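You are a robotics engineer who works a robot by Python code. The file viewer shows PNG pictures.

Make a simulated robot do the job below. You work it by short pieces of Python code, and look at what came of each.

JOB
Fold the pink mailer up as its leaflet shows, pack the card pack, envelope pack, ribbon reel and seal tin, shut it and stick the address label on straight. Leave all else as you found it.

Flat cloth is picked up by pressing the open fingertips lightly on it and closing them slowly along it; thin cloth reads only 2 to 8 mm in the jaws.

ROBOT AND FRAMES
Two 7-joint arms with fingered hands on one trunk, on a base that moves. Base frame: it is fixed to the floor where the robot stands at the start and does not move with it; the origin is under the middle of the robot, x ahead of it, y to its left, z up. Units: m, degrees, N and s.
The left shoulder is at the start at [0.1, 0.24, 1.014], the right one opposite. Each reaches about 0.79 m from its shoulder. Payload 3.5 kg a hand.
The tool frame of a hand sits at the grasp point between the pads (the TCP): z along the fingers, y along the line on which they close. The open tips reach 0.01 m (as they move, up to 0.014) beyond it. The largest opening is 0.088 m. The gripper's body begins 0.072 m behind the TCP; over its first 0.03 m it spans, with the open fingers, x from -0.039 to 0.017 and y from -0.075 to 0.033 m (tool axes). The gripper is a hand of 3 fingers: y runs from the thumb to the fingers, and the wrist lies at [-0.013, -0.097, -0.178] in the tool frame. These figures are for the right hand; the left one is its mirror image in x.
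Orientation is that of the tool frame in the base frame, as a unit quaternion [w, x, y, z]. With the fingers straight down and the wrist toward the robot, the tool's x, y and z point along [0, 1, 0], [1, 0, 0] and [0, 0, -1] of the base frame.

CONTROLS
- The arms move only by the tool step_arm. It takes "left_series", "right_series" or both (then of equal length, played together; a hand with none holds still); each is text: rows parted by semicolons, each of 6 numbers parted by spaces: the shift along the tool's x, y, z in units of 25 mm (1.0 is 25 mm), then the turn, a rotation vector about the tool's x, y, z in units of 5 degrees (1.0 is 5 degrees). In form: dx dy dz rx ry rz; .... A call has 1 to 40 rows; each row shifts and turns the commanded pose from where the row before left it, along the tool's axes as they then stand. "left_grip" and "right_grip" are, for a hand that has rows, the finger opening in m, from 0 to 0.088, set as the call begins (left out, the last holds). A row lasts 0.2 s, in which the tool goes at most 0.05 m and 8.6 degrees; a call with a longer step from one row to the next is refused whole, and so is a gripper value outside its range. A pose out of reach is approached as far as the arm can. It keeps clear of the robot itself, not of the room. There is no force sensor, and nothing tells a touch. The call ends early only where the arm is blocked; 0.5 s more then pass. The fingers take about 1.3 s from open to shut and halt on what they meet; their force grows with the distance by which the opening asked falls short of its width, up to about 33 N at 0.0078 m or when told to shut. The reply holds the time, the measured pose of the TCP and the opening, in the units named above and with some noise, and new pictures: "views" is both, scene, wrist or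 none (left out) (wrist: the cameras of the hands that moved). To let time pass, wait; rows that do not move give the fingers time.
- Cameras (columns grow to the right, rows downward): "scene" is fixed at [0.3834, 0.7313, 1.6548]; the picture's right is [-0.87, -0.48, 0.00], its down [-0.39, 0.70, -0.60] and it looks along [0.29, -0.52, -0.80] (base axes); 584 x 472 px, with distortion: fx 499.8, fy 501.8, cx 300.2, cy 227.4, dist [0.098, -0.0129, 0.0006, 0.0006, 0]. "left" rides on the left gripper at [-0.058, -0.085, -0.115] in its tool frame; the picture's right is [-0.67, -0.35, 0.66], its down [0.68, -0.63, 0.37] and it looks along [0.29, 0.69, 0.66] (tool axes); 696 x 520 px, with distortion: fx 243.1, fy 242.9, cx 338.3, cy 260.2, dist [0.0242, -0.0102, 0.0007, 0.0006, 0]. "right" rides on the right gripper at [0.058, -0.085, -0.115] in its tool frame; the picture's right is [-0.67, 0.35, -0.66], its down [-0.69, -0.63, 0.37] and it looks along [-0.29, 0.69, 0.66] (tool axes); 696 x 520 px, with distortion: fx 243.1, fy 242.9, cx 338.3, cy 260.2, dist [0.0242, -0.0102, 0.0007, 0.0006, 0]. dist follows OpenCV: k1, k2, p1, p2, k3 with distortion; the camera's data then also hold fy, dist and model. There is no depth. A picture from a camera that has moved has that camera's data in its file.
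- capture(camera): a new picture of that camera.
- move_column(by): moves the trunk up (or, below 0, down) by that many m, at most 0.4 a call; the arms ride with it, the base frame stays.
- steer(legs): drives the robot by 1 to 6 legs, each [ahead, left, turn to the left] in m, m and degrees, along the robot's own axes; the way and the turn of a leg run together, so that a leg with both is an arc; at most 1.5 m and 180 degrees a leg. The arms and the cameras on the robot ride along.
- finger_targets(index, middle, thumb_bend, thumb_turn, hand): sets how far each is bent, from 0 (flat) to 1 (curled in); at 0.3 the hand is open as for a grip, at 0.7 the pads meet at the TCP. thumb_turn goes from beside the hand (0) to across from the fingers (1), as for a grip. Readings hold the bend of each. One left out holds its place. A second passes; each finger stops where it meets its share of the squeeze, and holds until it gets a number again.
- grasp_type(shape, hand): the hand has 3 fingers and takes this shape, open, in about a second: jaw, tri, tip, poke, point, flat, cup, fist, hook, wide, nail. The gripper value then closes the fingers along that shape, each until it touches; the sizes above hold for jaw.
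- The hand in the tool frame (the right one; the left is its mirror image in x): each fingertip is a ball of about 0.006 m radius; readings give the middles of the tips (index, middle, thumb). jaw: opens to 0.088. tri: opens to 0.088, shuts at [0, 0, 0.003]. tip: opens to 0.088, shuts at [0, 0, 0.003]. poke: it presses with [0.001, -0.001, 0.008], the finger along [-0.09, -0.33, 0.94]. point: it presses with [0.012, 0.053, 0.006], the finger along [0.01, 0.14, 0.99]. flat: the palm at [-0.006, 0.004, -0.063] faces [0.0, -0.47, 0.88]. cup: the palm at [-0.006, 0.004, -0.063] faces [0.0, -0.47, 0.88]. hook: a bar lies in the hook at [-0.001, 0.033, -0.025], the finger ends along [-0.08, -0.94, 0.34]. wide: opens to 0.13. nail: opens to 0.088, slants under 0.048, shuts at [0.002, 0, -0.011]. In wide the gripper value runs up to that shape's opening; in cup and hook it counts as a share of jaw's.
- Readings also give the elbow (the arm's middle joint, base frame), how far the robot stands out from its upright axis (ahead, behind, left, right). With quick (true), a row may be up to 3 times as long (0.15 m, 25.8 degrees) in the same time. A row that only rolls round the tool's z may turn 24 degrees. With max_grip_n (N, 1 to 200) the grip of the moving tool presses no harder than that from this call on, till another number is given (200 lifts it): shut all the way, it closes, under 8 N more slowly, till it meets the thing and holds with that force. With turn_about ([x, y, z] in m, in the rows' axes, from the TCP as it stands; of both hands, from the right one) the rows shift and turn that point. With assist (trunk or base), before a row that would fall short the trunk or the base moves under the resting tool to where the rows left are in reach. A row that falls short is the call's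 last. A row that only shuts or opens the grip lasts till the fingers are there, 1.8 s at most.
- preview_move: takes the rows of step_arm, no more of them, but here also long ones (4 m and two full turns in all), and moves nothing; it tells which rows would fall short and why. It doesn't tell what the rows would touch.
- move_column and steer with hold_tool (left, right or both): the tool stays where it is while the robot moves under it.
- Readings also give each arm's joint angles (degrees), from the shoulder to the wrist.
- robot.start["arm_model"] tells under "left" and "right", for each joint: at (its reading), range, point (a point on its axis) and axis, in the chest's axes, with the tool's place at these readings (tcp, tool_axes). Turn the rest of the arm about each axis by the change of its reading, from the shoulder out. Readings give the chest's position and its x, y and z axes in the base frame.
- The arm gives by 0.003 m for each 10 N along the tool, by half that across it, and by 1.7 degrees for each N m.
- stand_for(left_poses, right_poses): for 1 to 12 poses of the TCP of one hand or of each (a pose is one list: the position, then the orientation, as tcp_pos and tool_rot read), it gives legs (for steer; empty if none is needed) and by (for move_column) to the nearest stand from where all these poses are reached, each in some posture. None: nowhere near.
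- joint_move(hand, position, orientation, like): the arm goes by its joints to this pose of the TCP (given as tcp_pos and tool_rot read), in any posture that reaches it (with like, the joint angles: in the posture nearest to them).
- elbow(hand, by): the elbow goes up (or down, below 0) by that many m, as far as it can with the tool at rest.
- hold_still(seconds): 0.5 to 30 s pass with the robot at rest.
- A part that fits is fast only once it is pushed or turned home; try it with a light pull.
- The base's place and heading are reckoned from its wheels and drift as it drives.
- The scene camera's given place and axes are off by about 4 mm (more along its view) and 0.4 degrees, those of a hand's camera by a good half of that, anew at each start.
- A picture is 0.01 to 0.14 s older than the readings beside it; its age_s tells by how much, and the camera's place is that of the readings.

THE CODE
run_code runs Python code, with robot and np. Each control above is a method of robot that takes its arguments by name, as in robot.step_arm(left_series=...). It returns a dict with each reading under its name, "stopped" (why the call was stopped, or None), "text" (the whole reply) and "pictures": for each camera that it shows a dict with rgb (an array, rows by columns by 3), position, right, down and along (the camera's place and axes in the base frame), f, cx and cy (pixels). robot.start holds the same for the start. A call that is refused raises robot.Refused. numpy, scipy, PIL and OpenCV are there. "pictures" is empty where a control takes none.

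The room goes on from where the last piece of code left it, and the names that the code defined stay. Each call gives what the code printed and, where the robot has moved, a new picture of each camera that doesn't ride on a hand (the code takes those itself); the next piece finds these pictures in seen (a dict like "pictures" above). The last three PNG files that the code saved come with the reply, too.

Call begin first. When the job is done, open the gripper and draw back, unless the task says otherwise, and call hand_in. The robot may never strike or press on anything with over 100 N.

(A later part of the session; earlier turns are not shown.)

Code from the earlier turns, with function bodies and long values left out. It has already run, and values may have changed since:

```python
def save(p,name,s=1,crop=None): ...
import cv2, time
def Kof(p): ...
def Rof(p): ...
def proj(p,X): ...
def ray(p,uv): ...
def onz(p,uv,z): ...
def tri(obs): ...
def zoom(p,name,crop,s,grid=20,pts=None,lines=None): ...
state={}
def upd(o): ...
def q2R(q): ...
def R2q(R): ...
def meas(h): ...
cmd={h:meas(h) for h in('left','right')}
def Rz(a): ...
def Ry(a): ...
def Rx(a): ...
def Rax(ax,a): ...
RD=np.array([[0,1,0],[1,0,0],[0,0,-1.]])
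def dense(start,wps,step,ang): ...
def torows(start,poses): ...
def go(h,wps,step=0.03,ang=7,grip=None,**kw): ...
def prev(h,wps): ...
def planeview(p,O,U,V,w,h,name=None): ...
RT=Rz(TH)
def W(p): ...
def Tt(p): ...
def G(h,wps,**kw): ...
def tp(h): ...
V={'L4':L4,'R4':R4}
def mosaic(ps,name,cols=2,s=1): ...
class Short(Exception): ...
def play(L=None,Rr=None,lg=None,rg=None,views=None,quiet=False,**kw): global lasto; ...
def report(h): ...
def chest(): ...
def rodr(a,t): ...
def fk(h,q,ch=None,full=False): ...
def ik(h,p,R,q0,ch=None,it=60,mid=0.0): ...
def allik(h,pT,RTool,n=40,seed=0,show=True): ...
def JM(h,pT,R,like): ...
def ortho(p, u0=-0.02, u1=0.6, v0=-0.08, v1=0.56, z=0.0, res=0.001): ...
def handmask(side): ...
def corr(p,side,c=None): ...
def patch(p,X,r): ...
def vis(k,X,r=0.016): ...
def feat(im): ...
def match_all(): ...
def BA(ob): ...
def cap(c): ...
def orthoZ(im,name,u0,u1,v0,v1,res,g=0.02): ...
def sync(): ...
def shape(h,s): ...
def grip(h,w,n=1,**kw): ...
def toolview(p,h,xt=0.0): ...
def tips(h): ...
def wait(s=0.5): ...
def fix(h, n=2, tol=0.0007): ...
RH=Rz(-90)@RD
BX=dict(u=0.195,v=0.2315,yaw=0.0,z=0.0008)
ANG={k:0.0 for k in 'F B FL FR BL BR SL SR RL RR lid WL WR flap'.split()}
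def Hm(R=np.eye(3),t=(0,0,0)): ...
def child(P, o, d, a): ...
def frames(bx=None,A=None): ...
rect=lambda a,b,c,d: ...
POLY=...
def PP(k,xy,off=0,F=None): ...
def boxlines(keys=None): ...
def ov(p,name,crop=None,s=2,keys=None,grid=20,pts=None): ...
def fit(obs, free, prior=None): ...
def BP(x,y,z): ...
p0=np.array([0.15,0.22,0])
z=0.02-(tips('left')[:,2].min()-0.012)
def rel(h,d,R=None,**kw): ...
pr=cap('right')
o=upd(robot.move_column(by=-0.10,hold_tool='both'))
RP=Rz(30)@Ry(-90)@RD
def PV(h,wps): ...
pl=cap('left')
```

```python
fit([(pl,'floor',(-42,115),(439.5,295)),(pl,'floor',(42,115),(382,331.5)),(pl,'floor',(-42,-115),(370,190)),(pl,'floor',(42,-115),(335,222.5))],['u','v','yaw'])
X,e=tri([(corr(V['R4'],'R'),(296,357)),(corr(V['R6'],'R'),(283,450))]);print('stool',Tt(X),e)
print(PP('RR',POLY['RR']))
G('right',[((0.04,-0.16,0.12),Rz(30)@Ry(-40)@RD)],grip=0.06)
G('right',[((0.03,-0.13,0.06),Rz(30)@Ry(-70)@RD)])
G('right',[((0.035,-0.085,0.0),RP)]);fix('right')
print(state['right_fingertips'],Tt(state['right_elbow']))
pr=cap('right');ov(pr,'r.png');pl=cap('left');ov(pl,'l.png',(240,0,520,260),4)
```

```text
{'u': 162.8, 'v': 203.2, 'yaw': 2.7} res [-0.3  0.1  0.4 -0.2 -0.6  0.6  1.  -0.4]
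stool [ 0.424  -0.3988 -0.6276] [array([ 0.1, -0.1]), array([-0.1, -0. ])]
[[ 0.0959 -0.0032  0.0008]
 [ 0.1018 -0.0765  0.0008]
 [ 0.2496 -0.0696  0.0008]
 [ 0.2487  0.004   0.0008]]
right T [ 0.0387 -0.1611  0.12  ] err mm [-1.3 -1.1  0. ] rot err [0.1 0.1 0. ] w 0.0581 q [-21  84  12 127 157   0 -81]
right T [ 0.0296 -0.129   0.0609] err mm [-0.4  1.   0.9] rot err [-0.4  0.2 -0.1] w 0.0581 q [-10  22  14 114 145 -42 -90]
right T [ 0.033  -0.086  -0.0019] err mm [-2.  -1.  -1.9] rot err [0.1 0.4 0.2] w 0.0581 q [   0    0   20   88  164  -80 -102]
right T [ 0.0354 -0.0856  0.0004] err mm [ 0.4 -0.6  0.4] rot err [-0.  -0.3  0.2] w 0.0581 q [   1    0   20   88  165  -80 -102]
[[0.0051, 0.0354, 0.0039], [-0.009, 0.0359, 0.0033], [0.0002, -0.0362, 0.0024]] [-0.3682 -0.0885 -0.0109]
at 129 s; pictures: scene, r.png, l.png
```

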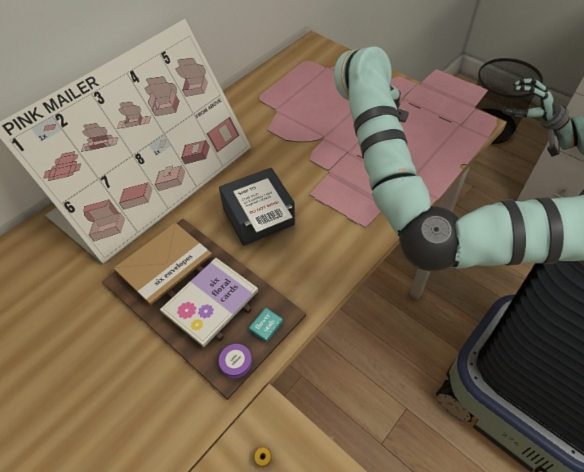

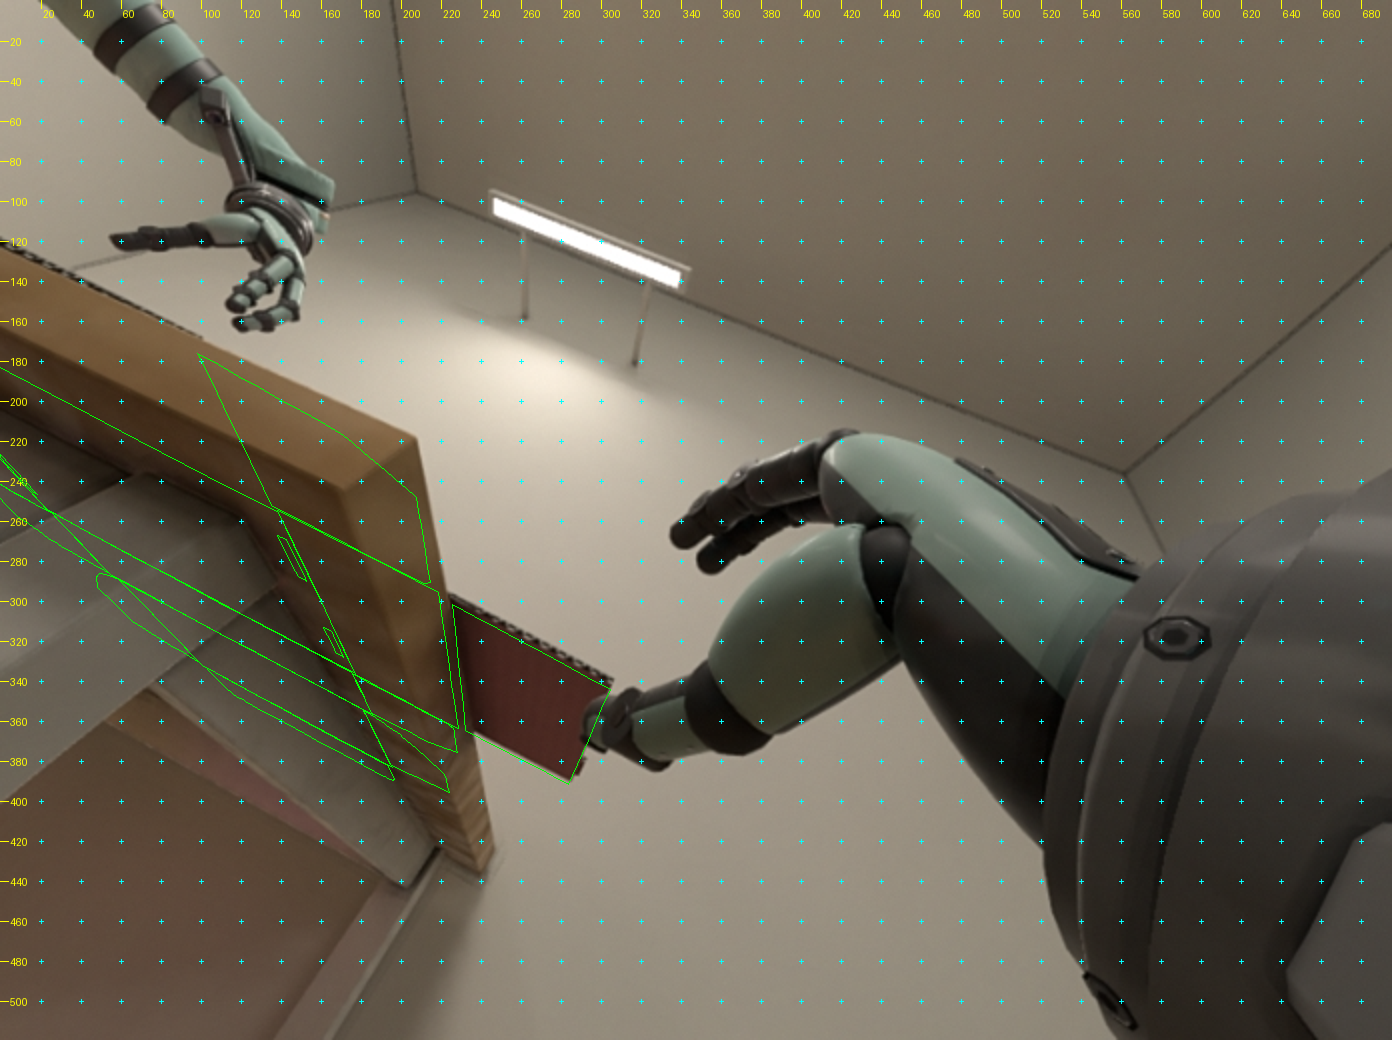

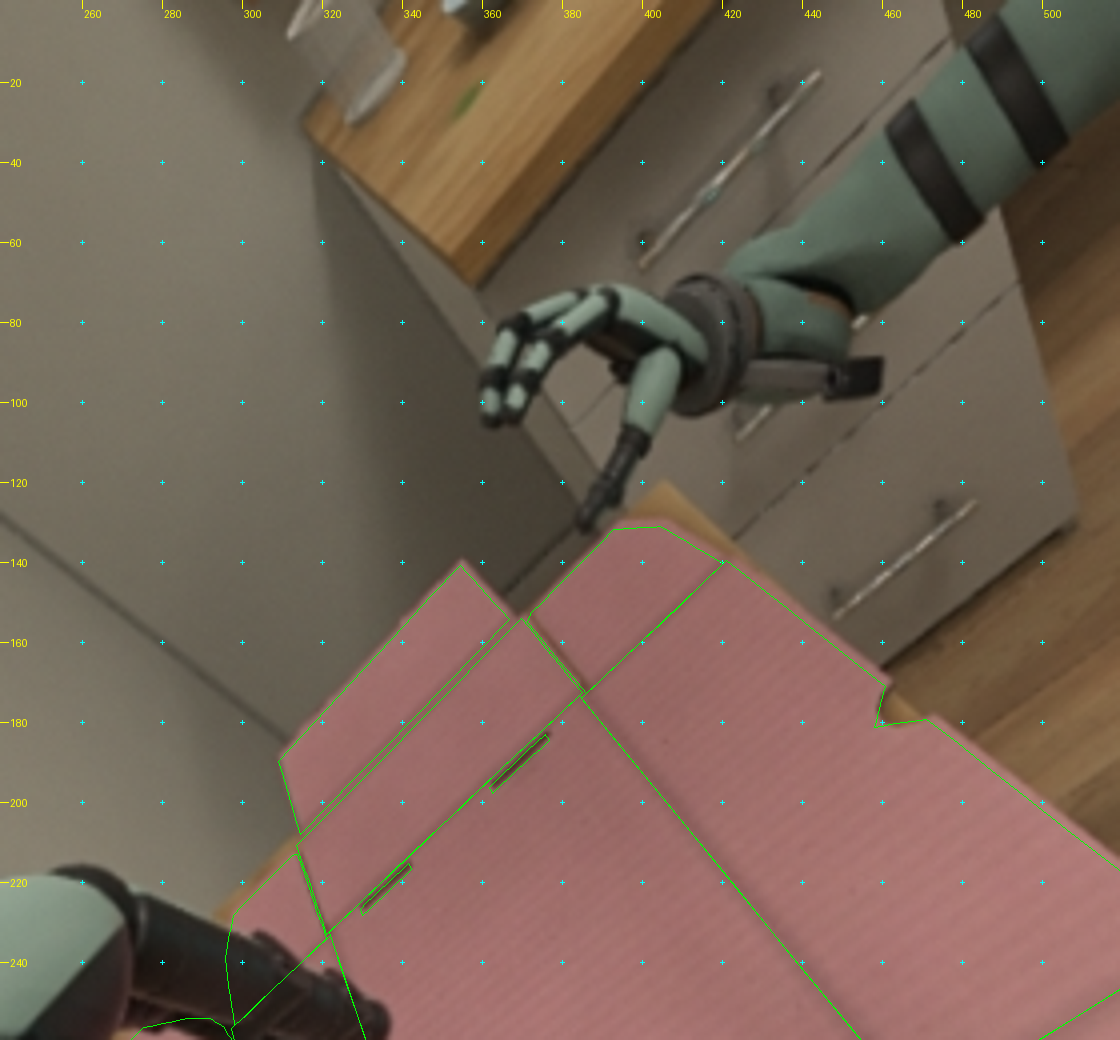

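```python
G('right',[((0.118,-0.050,0.001),RP)],step=0.012);fix('right')
grip('right',0.02,2);print(state['right_fingertips'])
grip('right',0.0,3,max_grip_n=20);print(state['right_fingertips'],state['right_bend'])
pr=cap('right');save(pr,'r.png',2);pl=cap('left');ov(pl,'l.png',(240,0,520,260),4)
```

```text
right T [ 0.1199 -0.0489  0.0017] err mm [1.9 1.1 0.7] rot err [-0.1 -0.2  0.2] w 0.0581 q [  15   -1   21   75  160  -77 -108]
right T [ 0.118  -0.0496  0.0019] err mm [-0.   0.4  0.9] rot err [-0.2 -0.1  0.4] w 0.0581 q [  15   -1   21   76  159  -76 -107]
right T [ 0.1181 -0.0496  0.0019] err mm [0.1 0.4 0.9] rot err [-0.1 -0.   0. ] w 0.0188 q [  15   -1   21   76  159  -76 -107]
[[0.0052, 0.0149, 0.003], [-0.0084, 0.0148, 0.0024], [0.0001, -0.014, 0.0018]]
right T [ 0.118  -0.0495  0.002 ] err mm [-0.   0.5  1. ] rot err [-0.1  0.   0.3] w 0.0 q [  15   -1   21   76  159  -76 -107]
[[0.0059, 0.0042, 0.0039], [-0.0089, 0.0043, 0.0027], [-0.0001, -0.0048, 0.002]] [0.69, 0.7, 0.7, 1.0]
at 136 s; pictures: scene, r.png, l.png
```

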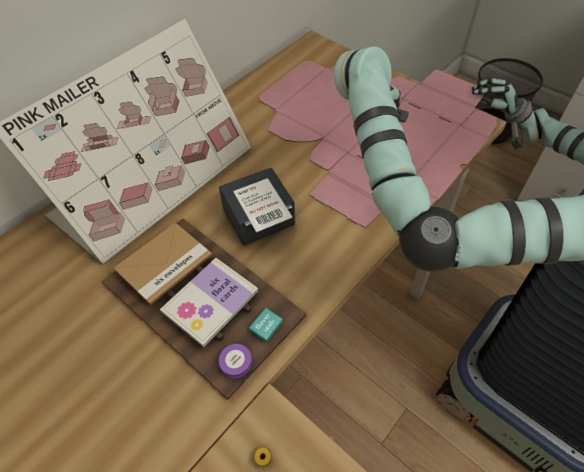

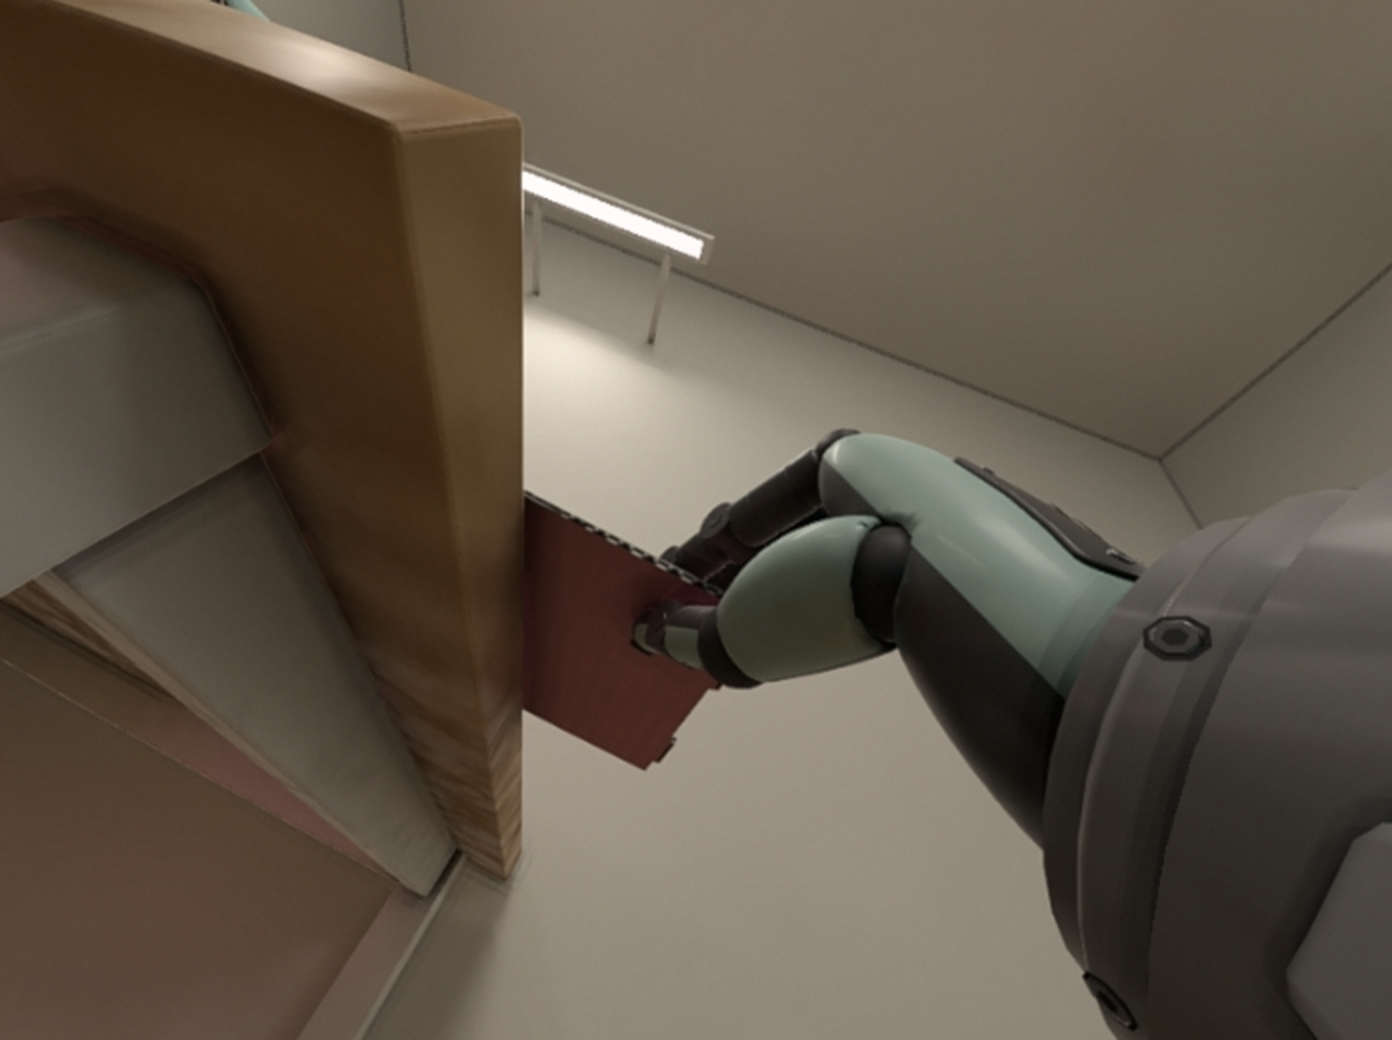

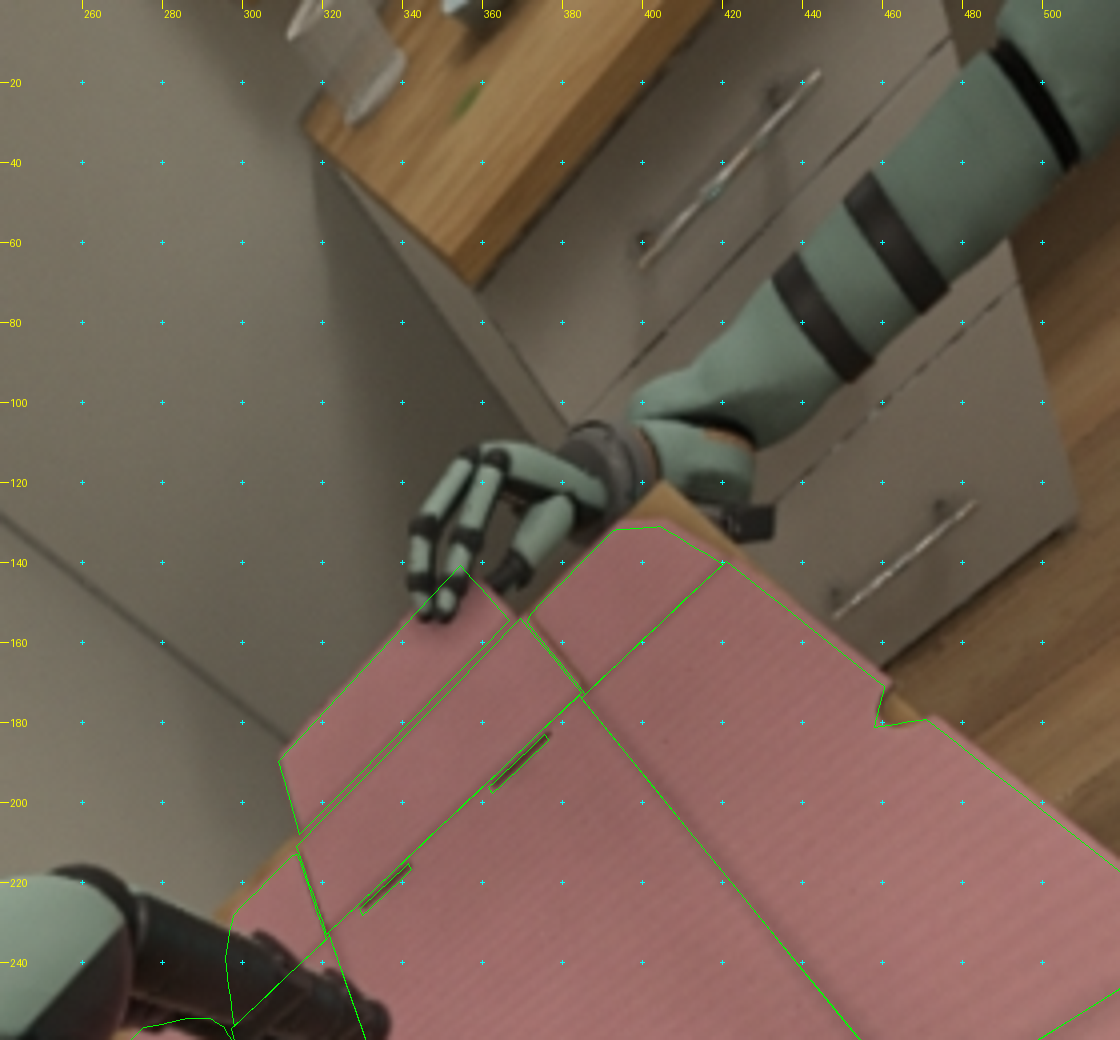

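```python
def carry(h,u,v,yaw,dz=0,**kw):
    p,R=Tt(cmd[h][0]),RT.T@cmd[h][1];c0=np.array([BX['u'],BX['v'],0]);wps=[]
    for f in np.linspace(0,1,5)[1:]:
        Rr_=Rz((yaw-BX['yaw'])*f);wps.append((c0+(np.array([u,v,dz])-c0)*f+Rr_@(p-c0),Rr_@R))
    o=G(h,wps,**kw);BX.update(u=u,v=v,yaw=yaw);return o
carry('right',0.066,0.108,0.0,step=0.01)
pl=cap('left');ov(pl,'l.png',(260,40,620,400),3.5)
```

```text
right T [ 0.0105 -0.1428  0.0027] err mm [1.1 0.  1.7] rot err [-0.3  0.4  0.1] w 0.0 q [  0   0  30  88 164 -86 -93]
at 139 s; pictures: scene, l.png
```

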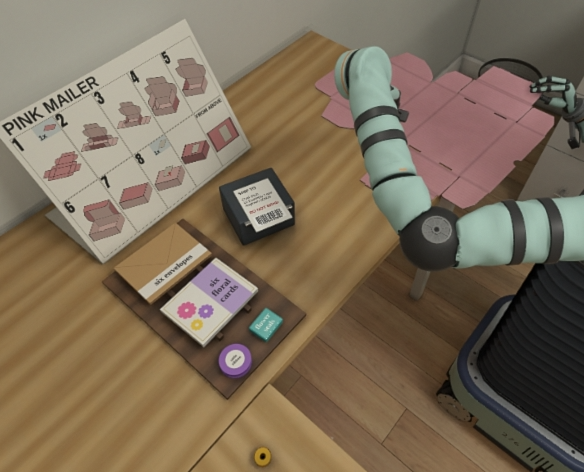

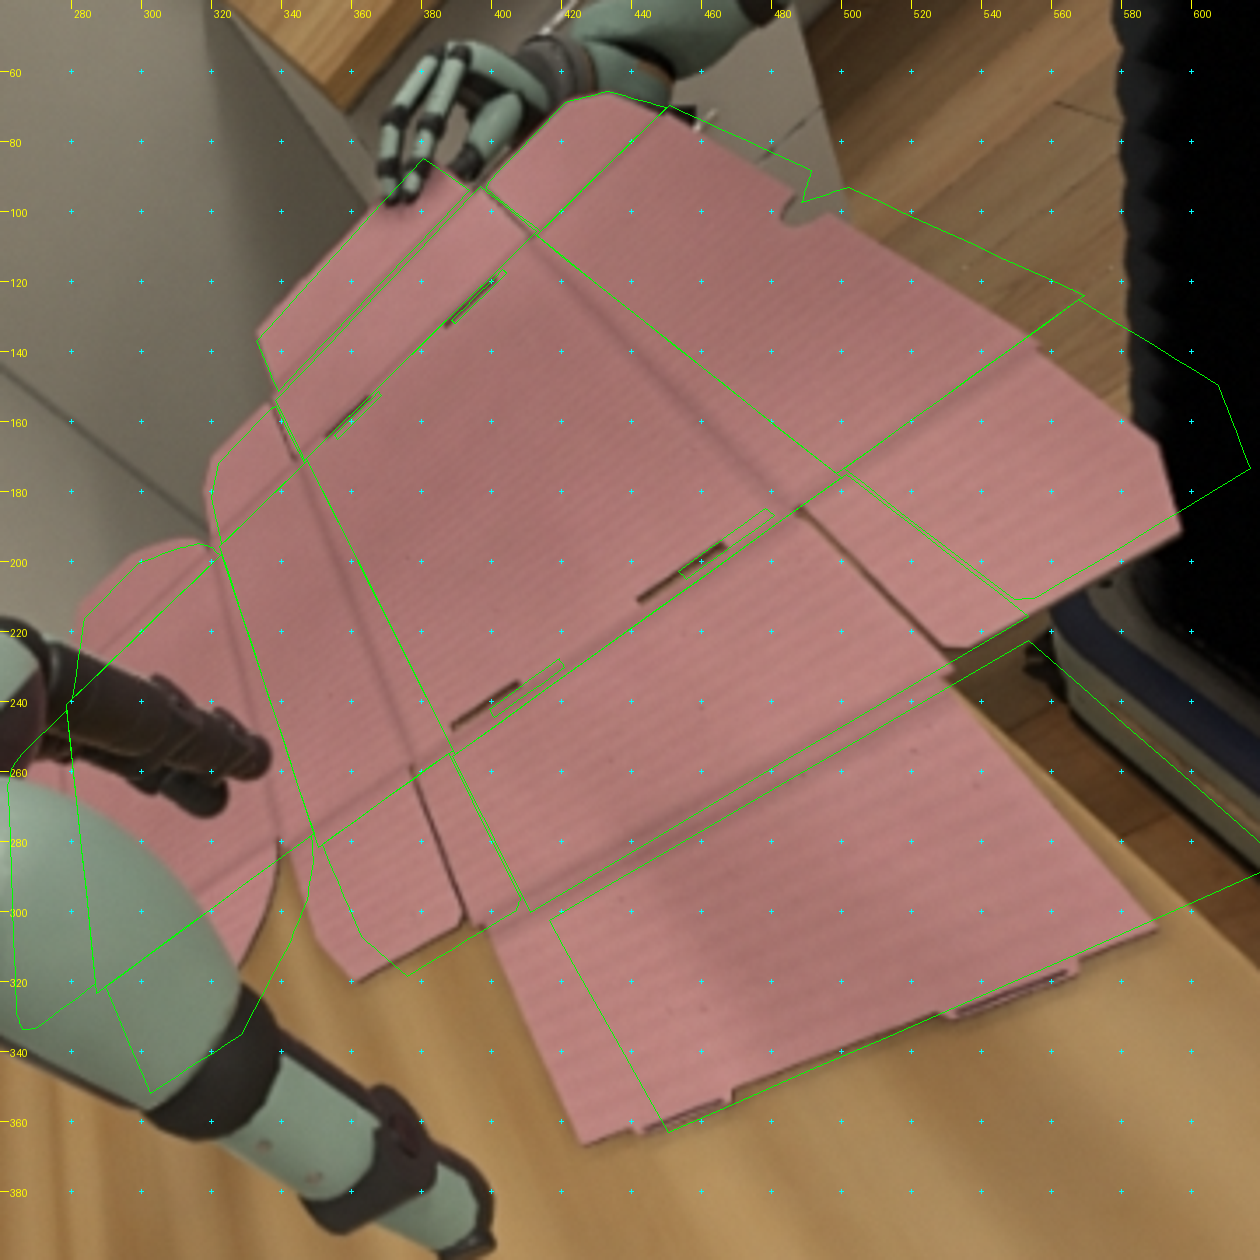

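```python
def slotobs(p,which=None,r=0.03,verbose=False):
    out=[]
    for a in(-42,42):
        for b in(-115,115):
            if which and (a,b) not in which: continue
            X=PP('floor',(a,b),0.0)[0];uv=proj(p,W(X))[0]
            if not(5<uv[0]<p['rgb'].shape[1]-5 and 5<uv[1]<p['rgb'].shape[0]-5): continue
            im=patch(p,X,r).astype('f4');g=cv2.GaussianBlur(im[...,0]+im[...,2],(0,0),1.5)
            bg=cv2.morphologyEx(g,cv2.MORPH_CLOSE,np.ones((1,31),'u1'));d=(bg-g)/(bg+1)
            n,lab,st,ce=cv2.connectedComponentsWithStats((d>max(0.12,0.0)).astype('u1'));best=None
            for i in range(1,n):
                if 52<st[i,3]<86 and st[i,2]<30:
                    e=np.hypot(*(ce[i]-r*2000))
                    if best is None or e<best[0]: best=(e,ce[i])
            if best:
                c=best[1];Y=X+np.array([-(c[1]+.5-r*2000)*0.0005,-(c[0]+.5-r*2000)*0.0005,0]);out.append((p,'floor',(a,b),proj(p,W(Y))[0]))
    return out
def locate(*ps,r=0.03):
    ob=sum([slotobs(p,r=r) for p in ps],[]);print('slots',[o[2] for o in ob])
    if len(ob)>=2: fit(ob,['u','v','yaw'])
locate(pl,r=0.04)
carry('right',0.066,0.108,0.5,step=0.005,ang=1)
pl=cap('left');locate(pl);ov(pl,'l.png',(260,40,660,400),3)
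```

```text
slots [(-42, -115), (-42, 115), (42, -115), (42, 115)]
{'u': 76.9, 'v': 104.6, 'yaw': -3.0} res [ 0.2  0.5 -0.4  0.1  0.5  0.2  0.2 -0.5]
right T [ 0.0137 -0.1448  0.0033] err mm [-0.1 -1.7  2.3] rot err [ 0.1 -0.1 -0.4] w 0.0 q [  2   1  32  86 165 -90 -89]
slots [(-42, -115), (-42, 115), (42, -115), (42, 115)]
{'u': 76.4, 'v': 104.5, 'yaw': -1.9} res [ 0.3  0.4 -0.4 -0.2  0.5  0.3  0.1 -0.2]
at 140 s; pictures: scene, l.png
```

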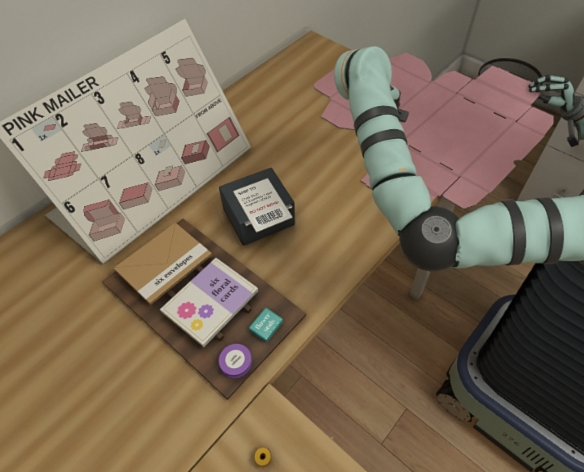

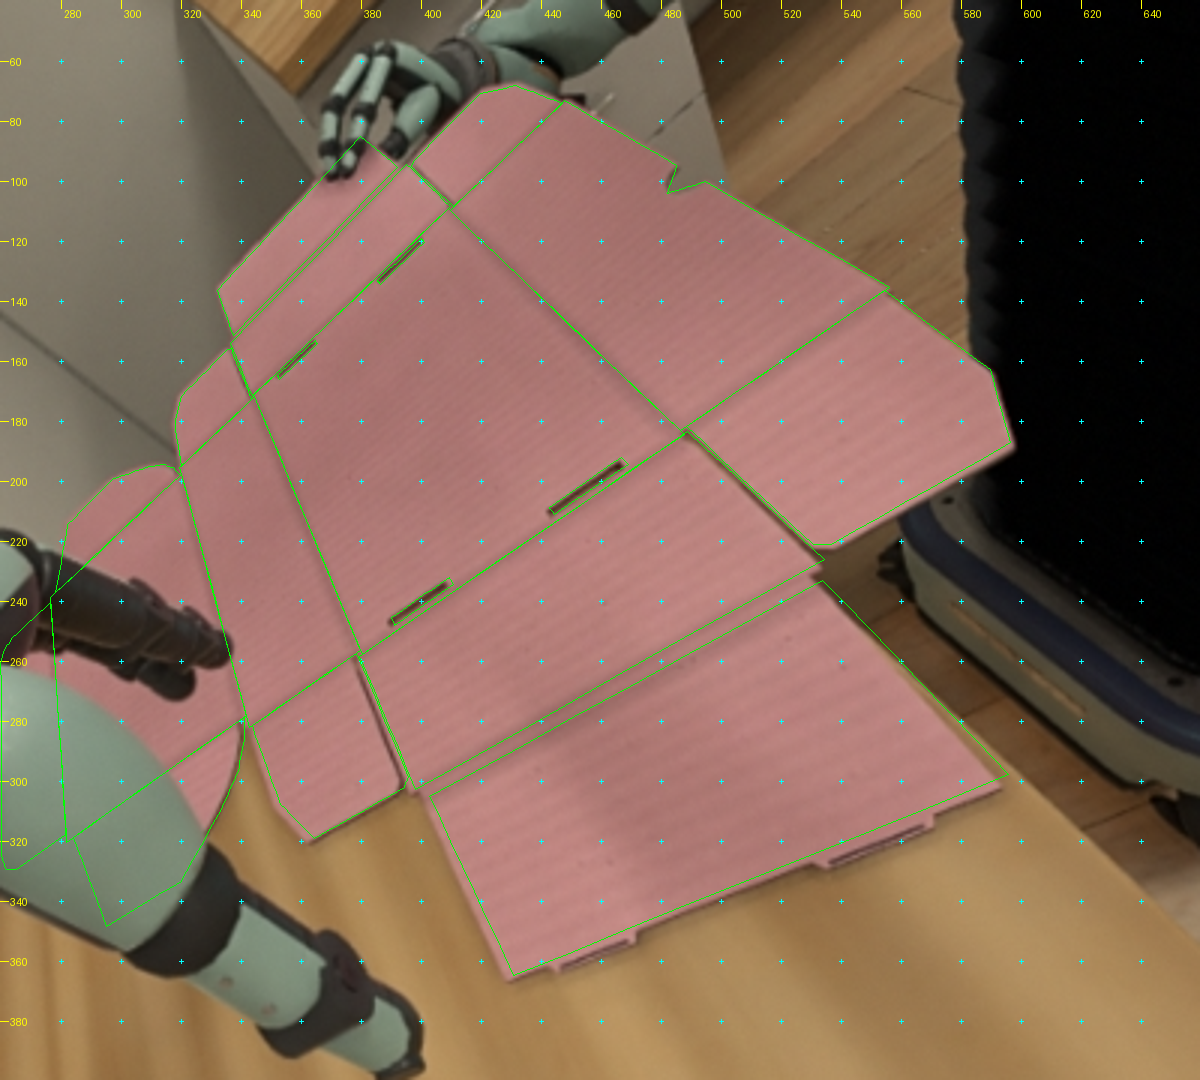

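```python
def press(h,pT,R,depth=0.004,z0=0.009,verbose=True):
    # bring the lowest fingertip to the board (centre height z0), then depth further
    pT=np.array(pT,float);off=(np.array(state[h+'_fingertips'])@R.T)[:,2].min()
    G(h,[(pT*[1,1,0]+[0,0,z0-off+0.012],R)],quiet=True);fix(h,1)
    G(h,[(pT*[1,1,0]+[0,0,z0-off-depth],R)],step=0.005);print('tips z',tips(h)[:,2])
G('left',[(BP(20,30,80),RH)],grip=0.088)
press('left',BP(20,30,0),RH)
grip('right',0.05,3,max_grip_n=200)
rel('right',(-0.06,-0.05,0));rel('right',(0,-0.02,0.08))
RF=lambda yaw,up=0:Rz(yaw)@Ry(-28-up)@RD
def TCPfor(h,tipT,R,off): return np.array(tipT)-R@np.array(off)
FT=np.array([-0.001,0.085,-0.015])
for yaw in(30,45,60):
    print(yaw);allik('right',TCPfor('right',(-0.062,0.07,-0.012),RF(yaw,10),FT),RF(yaw,10))
```

```text
left T [0.0986 0.1329 0.0799] err mm [ 1.2 -0.9 -0.1] rot err [0.1 0.  0. ] w 0.0821 q [ 74  32 -50  87 110 -84  -4]
left T [0.0981 0.1333 0.0248] err mm [ 0.7 -0.5  0.5] rot err [-0.1 -0.2  0. ] w 0.0821 q [ 68  29 -51  85 104 -79 -10]
left T [0.0977 0.1324 0.0114] err mm [ 0.3 -1.4  3.1] rot err [-0.3 -0.3  0.1] w 0.0824 q [ 67  28 -51  83 103 -78 -12]
tips z [0.0086 0.0084 0.0101]
right T [ 0.0154 -0.1443  0.0018] err mm [ 1.6 -1.2  0.8] rot err [ 0.1 -0.  -0.3] w 0.049 q [  2   1  32  86 165 -90 -89]
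right T [-0.0467 -0.1949  0.    ] err mm [-0.5 -1.8 -1. ] rot err [ 0.1  0.3 -0.1] w 0.049 q [   8   -7   59   87  164 -117  -61]
right T [-0.0443 -0.214   0.0823] err mm [ 1.9 -0.9  1.3] rot err [-0.1  0.2  0.1] w 0.049 q [  1  -1  50 102 162 -94 -64]
30
[-26  29 -28 130   1 -10  11] elbow [-0.51 -0.21  0.06] margin 14
[-19  40 -38 130 -50 -20  73] elbow [-0.46 -0.26  0.07] margin 13
[-35   4 -14 129  73 -32 -64] elbow [-0.55 -0.08  0.06] margin 14
[ -35    6  -15  129 -124   29  103] elbow [-0.55 -0.09  0.06] margin 14
[-29  22 -24 130  40 -13 -30] elbow [-0.53 -0.17  0.06] margin 14
[  -9   50  -50  131  105   34 -103] elbow [-0.41 -0.3   0.09] margin 13
[  2  56 -63 131 -56 -47 106] elbow [-0.36 -0.32  0.1 ] margin 12
[-24  32 -31 130 -24 -12  38] elbow [-0.5  -0.22  0.07] margin 14
[ 21  61 -84 131  94  65 -96] elbow [-0.28 -0.32  0.12] margin 12
45
[-13  50 -34 127   8  -3  17] elbow [-0.42 -0.3   0.09] margin 16
[-10  53 -38 127 -58  -6  86] elbow [-0.41 -0.31  0.1 ] margin 16
[-27   2  -2 126  91 -60 -61] elbow [-0.51 -0.08  0.03] margin 17
[-16  46 -30 127  64  -6 -40] elbow [-0.44 -0.28  0.08] margin 17
[-25 -21  13 126  93 -89 -60] elbow [-0.48  0.03  0.04] margin 2
[ -25   19  -11  126 -112   40   98] elbow [-0.5  -0.17  0.04] margin 17
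[ -4  59 -47 128 100  15 -79] elbow [-0.38 -0.33  0.12] margin 16
[-14  49 -33 127  34  -3 -10] elbow [-0.43 -0.29  0.09] margin 16
[  4  64 -56 128 -73 -24 116] elbow [-0.34 -0.34  0.13] margin 16
[ 28  70 -85 128  90  45 -74] elbow [-0.26 -0.35  0.17] margin 15
60
[  5  65 -48 121   4  11  25] elbow [-0.33 -0.34  0.14] margin 22
[ -7  53 -29 121 -67  21  84] elbow [-0.39 -0.31  0.1 ] margin 23
[-16   2   7 120 104 -85 -54] elbow [-0.46 -0.1   0.01] margin 24
[ 21  72 -68 122  54  20 -25] elbow [-0.28 -0.35  0.17] margin 22
[-15  30 -10 120 106 -51 -63] elbow [-0.45 -0.22  0.04] margin 23
[  -9  -20   26  120  106 -118  -47] elbow [-0.41  0.01  0.01] margin 2
[   8   67  -51  121 -153  -12 -165] elbow [-0.32 -0.35  0.15] margin 7
[ -16   26   -7  120 -104   56   88] elbow [-0.45 -0.21  0.03] margin 24
[ -8  51 -27 121 120 -24 -81] elbow [-0.4  -0.31  0.09] margin 23
[ 37  74 -88 122 -98 -32 157] elbow [-0.24 -0.35  0.2 ] margin 15
at 151 s; pictures: scene
```

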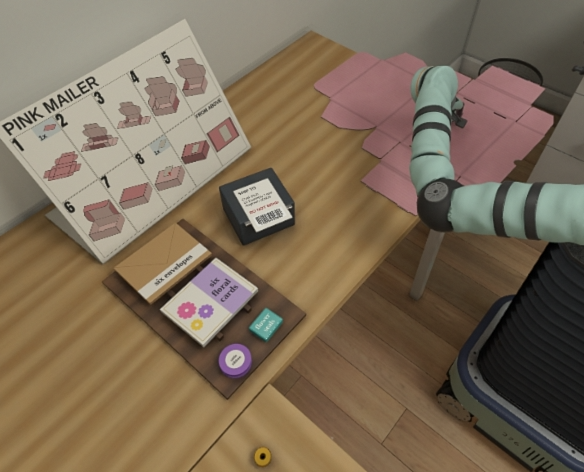

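```python
shape('right','flat');wait(1);print(state['right_fingertips'],state['right_bend'])
def tipoff(h,i=(0,1)): return np.array(state[h+'_fingertips'])[list(i)].mean(0)
def GT(h,wps,off=None,**kw):
    off=tipoff(h) if off is None else np.array(off)
    # waypoints for a point fixed in the tool (e.g. a fingertip), interpolated on that point
    p,R=cmd[h];st=(p+R@off,R);step=kw.pop('step',0.02);ang=kw.pop('ang',5)
    P=[(a-b@off,b) for a,b in dense(st,[(W(a),RT@b) for a,b in wps],step,ang)]
    if kw.pop('dry',False):
        k=max(1,int(np.ceil(len(P)/39)));Q=P[k-1::k]+([P[-1]] if len(P)%k else [])
        o=robot.preview_move(**{h+'_series':torows(cmd[h],Q)});print(o['text']);return o
    g=kw.pop('grip',None)
    return play(L=P,lg=g,**kw) if h=='left' else play(Rr=P,rg=g,**kw)
R_=RF(55,10)
wps=[((-0.12,-0.08,0.05),R_),((-0.115,0.03,0.0),R_),((-0.11,0.06,-0.016),R_)]
GT('right',wps,dry=True)
GT('right',wps);fix('right');print(tips('right'),Tt(state['right_elbow']))
pr=cap('right');ov(pr,'r.png');pl=cap('left');locate(pl);ov(pl,'l.png')
```

```text
flat [0.03, 0.03, 0.34, 0.2] [[0.0102, 0.078, -0.016], [-0.0086, 0.0838, -0.0105], [0.0396, 0.0439, -0.0384]]
[[0.0085, 0.0779, -0.0169], [-0.0094, 0.0884, -0.0168], [0.0336, 0.0474, -0.0393]] [0.01, 0.0, 0.32, 0.0]
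every row is in reach
right fingertips at the last pose, as now bent (base frame): [[0.301, -0.253, 0.802], [0.32, -0.26, 0.81], [0.256, -0.261, 0.802]]
right T [-0.1414  0.0161 -0.0799] err mm [0.6 1.  0.6] rot err [ 0.1  0.1 -0.1] w 0.0002 q [-29  12  -1 125 105 -65 -66]
right T [-0.1447  0.0159 -0.0778] err mm [-2.7  0.9  2.7] rot err [0.2 0.  0.4] w 0.0002 q [-29  13  -1 126 105 -65 -66]
[[-0.1227  0.0625 -0.0164]
 [-0.1032  0.0592 -0.01  ]
 [-0.1648  0.0456 -0.0175]] [-0.527  -0.1375  0.0498]
slots [(-42, -115), (-42, 115), (42, -115), (42, 115)]
{'u': 77.1, 'v': 104.1, 'yaw': -2.4} res [ 1.2  0.2 -0.1  0.3 -0.3  1.4  0.3 -0.7]
at 159 s; pictures: scene, r.png, l.png
```

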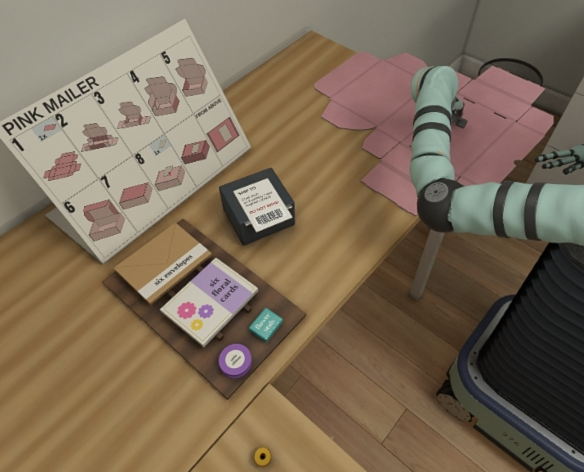

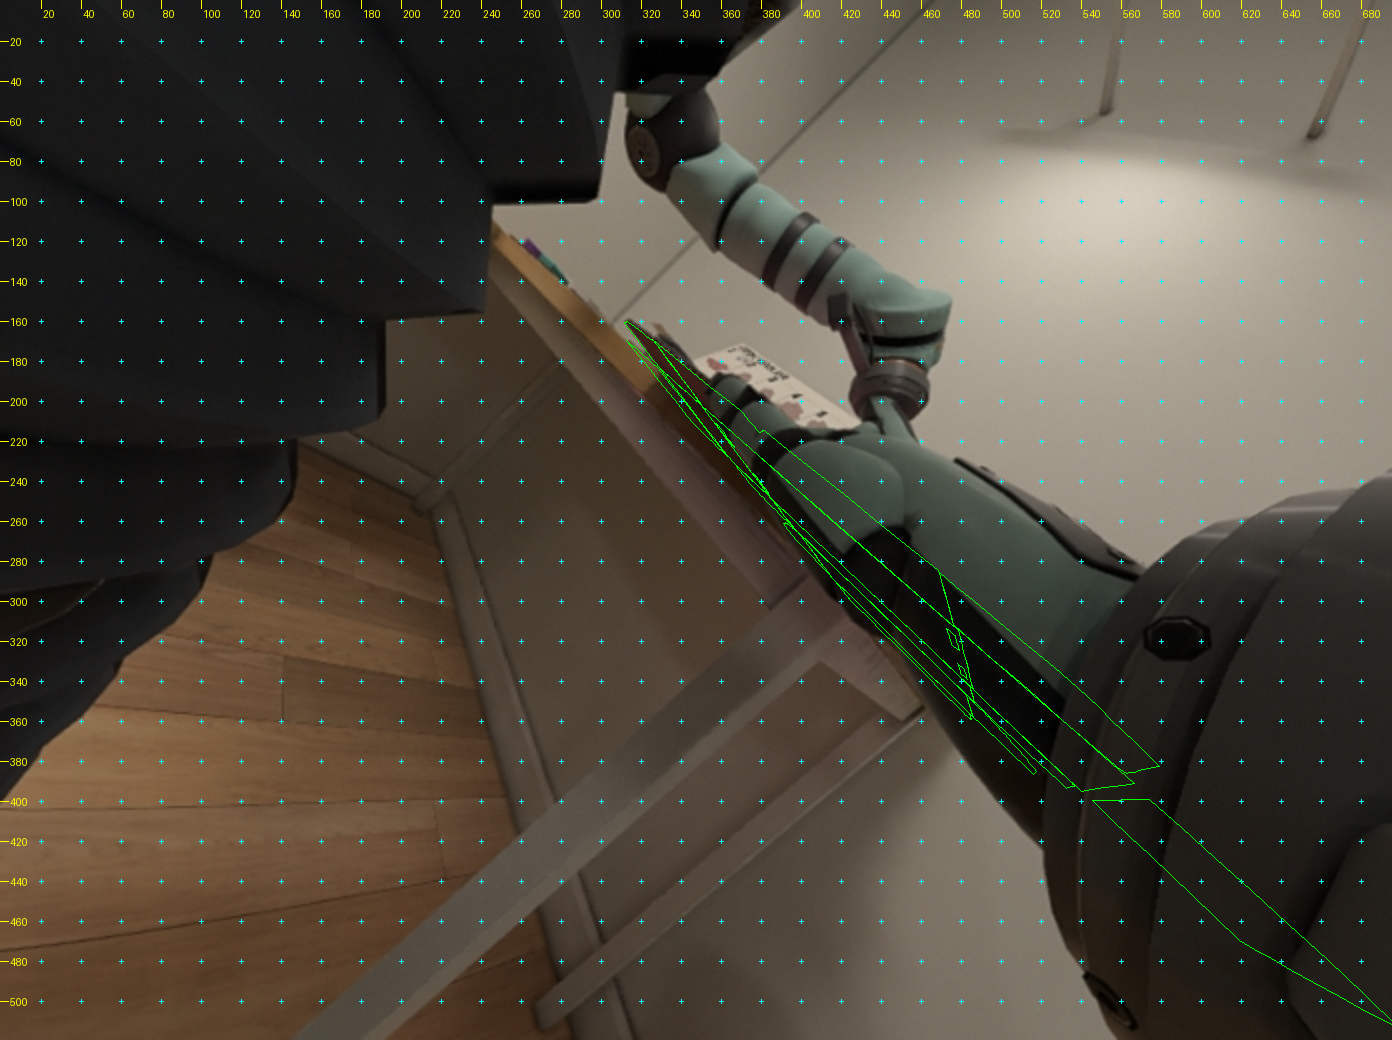

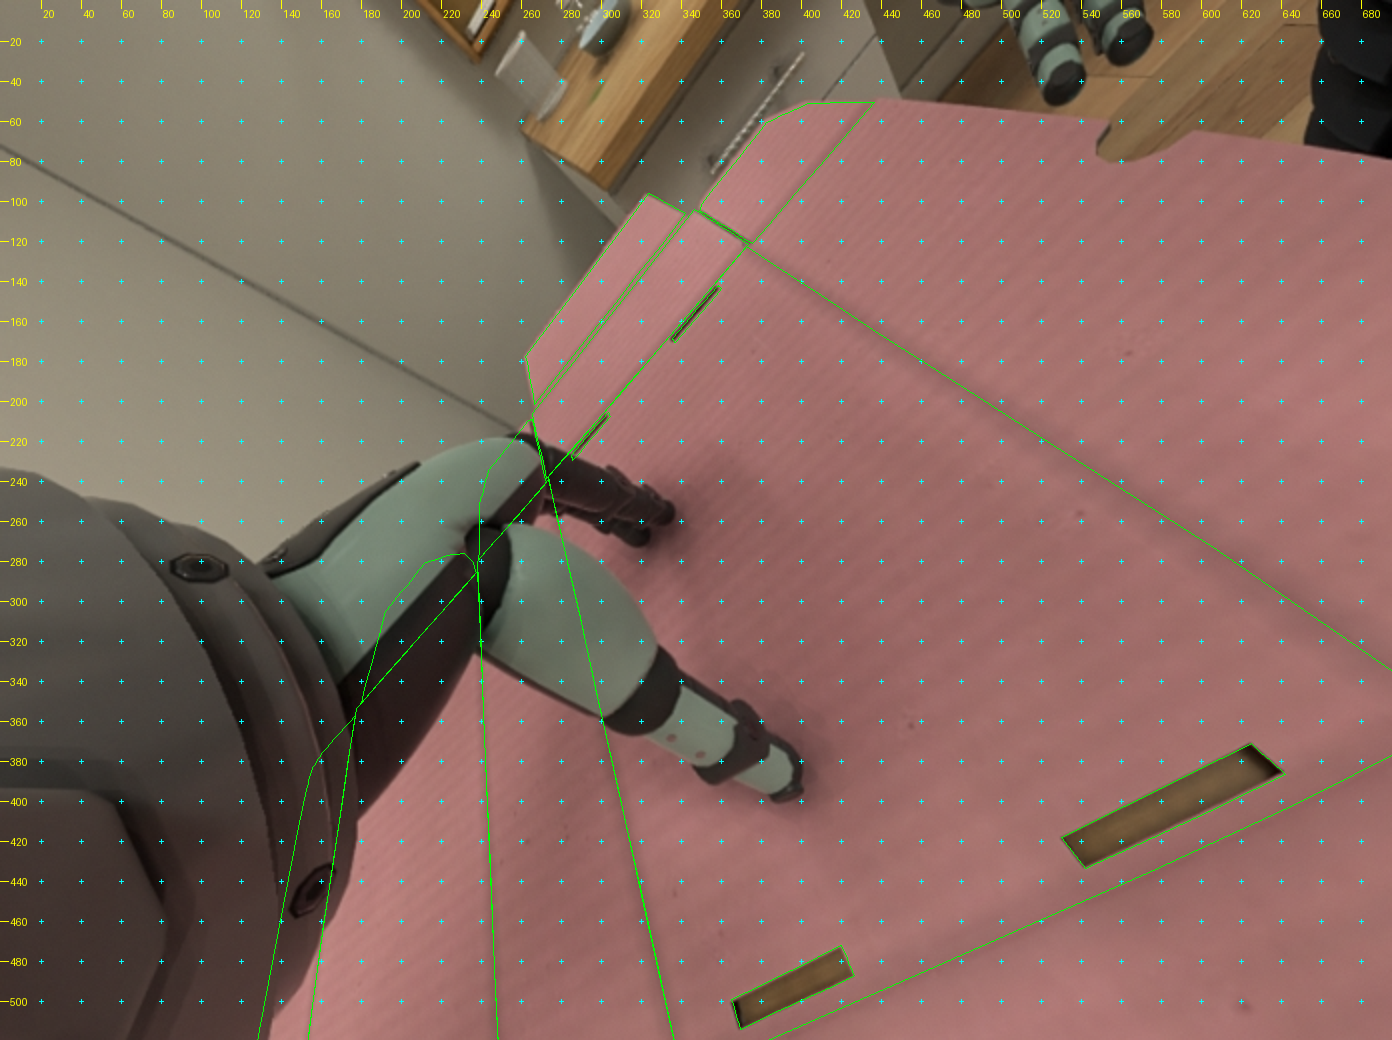

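```python
def at(k,xy,off,**A):
    a=dict(ANG);a.update(A);return PP(k,xy,off,F=frames(BX,a))[0]
om=tipoff('right',(1,))
print(at('F',(55,35),-7.5,F=0))
GT('right',[(at('F',(100,35),-16,F=0),R_),(at('F',(55,35),-16,F=0),R_)],om,step=0.01)
wps=[(at('F',(55,35),-7.5,F=a),RF(55,10-a/9)) for a in range(0,91,6)]
GT('right',wps[:8],om);print(tips('right')[1],wps[7][0]);p1=cap('left')
GT('right',wps[8:],om);print(tips('right')[1],wps[-1][0]);p2=cap('left')
mosaic([p1,p2],'m.png')
```

```text
[-0.0588  0.0749 -0.0067]
right T [-0.1008  0.0311 -0.083 ] err mm [-0.3 -0.6 -0.1] rot err [0.3 0.1 0.5] w 0.0002 q [-21  15  -5 122 100 -60 -62]
right T [-0.0958  0.0267 -0.0309] err mm [-1.4 -0.3 -0.3] rot err [-0.3  0.1  0.3] w 0.0002 q [-18  20  -4 134  88 -63 -39]
[-0.0527  0.0767  0.0283] [-0.0497  0.0745  0.032 ]
right T [-0.0611  0.0229 -0.0002] err mm [-1.9  2.1  0.3] rot err [-0.4 -0.1  1.1] w 0.0002 q [ -7  25  -3 136  83 -71 -19]
[-0.0135  0.0766  0.0555] [-0.0113  0.0729  0.0558]
at 165 s; pictures: scene, m.png
```

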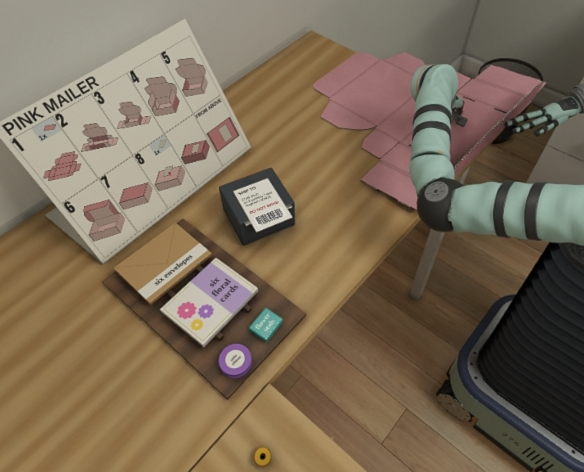

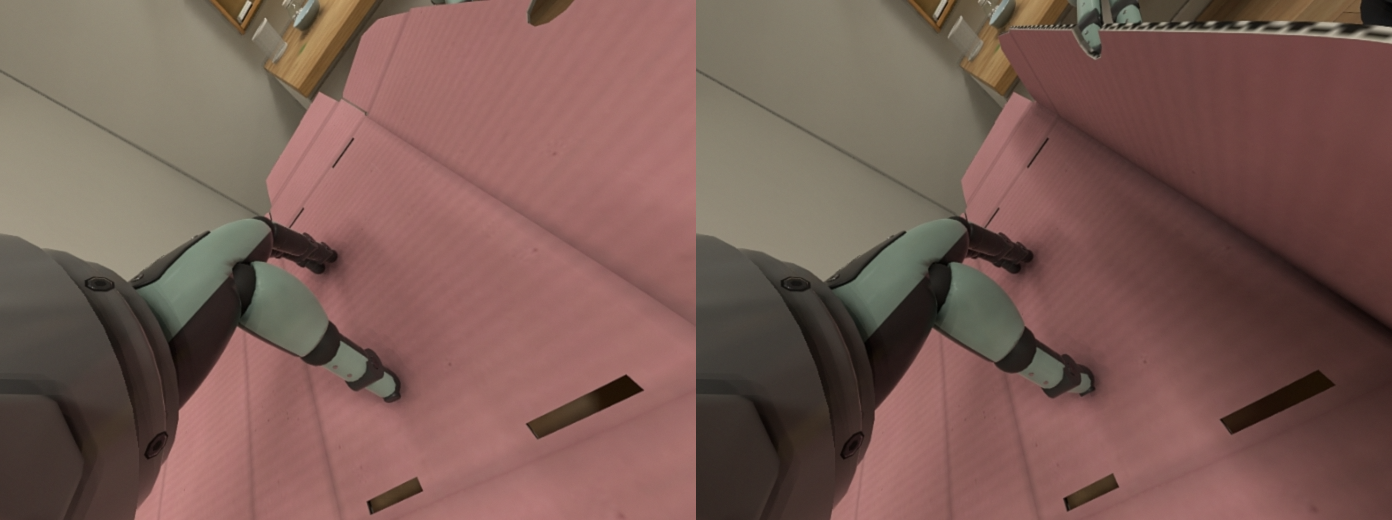

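```python
ANG['F']=90
fit([(p2,'F',(63.5,0),(399,55)),(p2,'FR',(75,56),(305,38))],['F'])
GT('right',[(at('F',(55,35),-7.5,F=a),RF(55,0)) for a in range(84,30,-6)],om);wait(1)
p3=cap('left');wait(4);p4=cap('left');mosaic([p3,p4],'m.png');ov(p4,'l.png',(280,0,696,300),3)
```

```text
{'F': 86.0} res [ 23.8  32.5  72.4 105. ]
right T [-0.1014  0.0229 -0.0268] err mm [-0.7  0.3  2.5] rot err [0.1 0.1 0.4] w 0.0002 q [-17  22  -4 138  82 -67 -29]
at 174 s; pictures: scene, m.png, l.png
```

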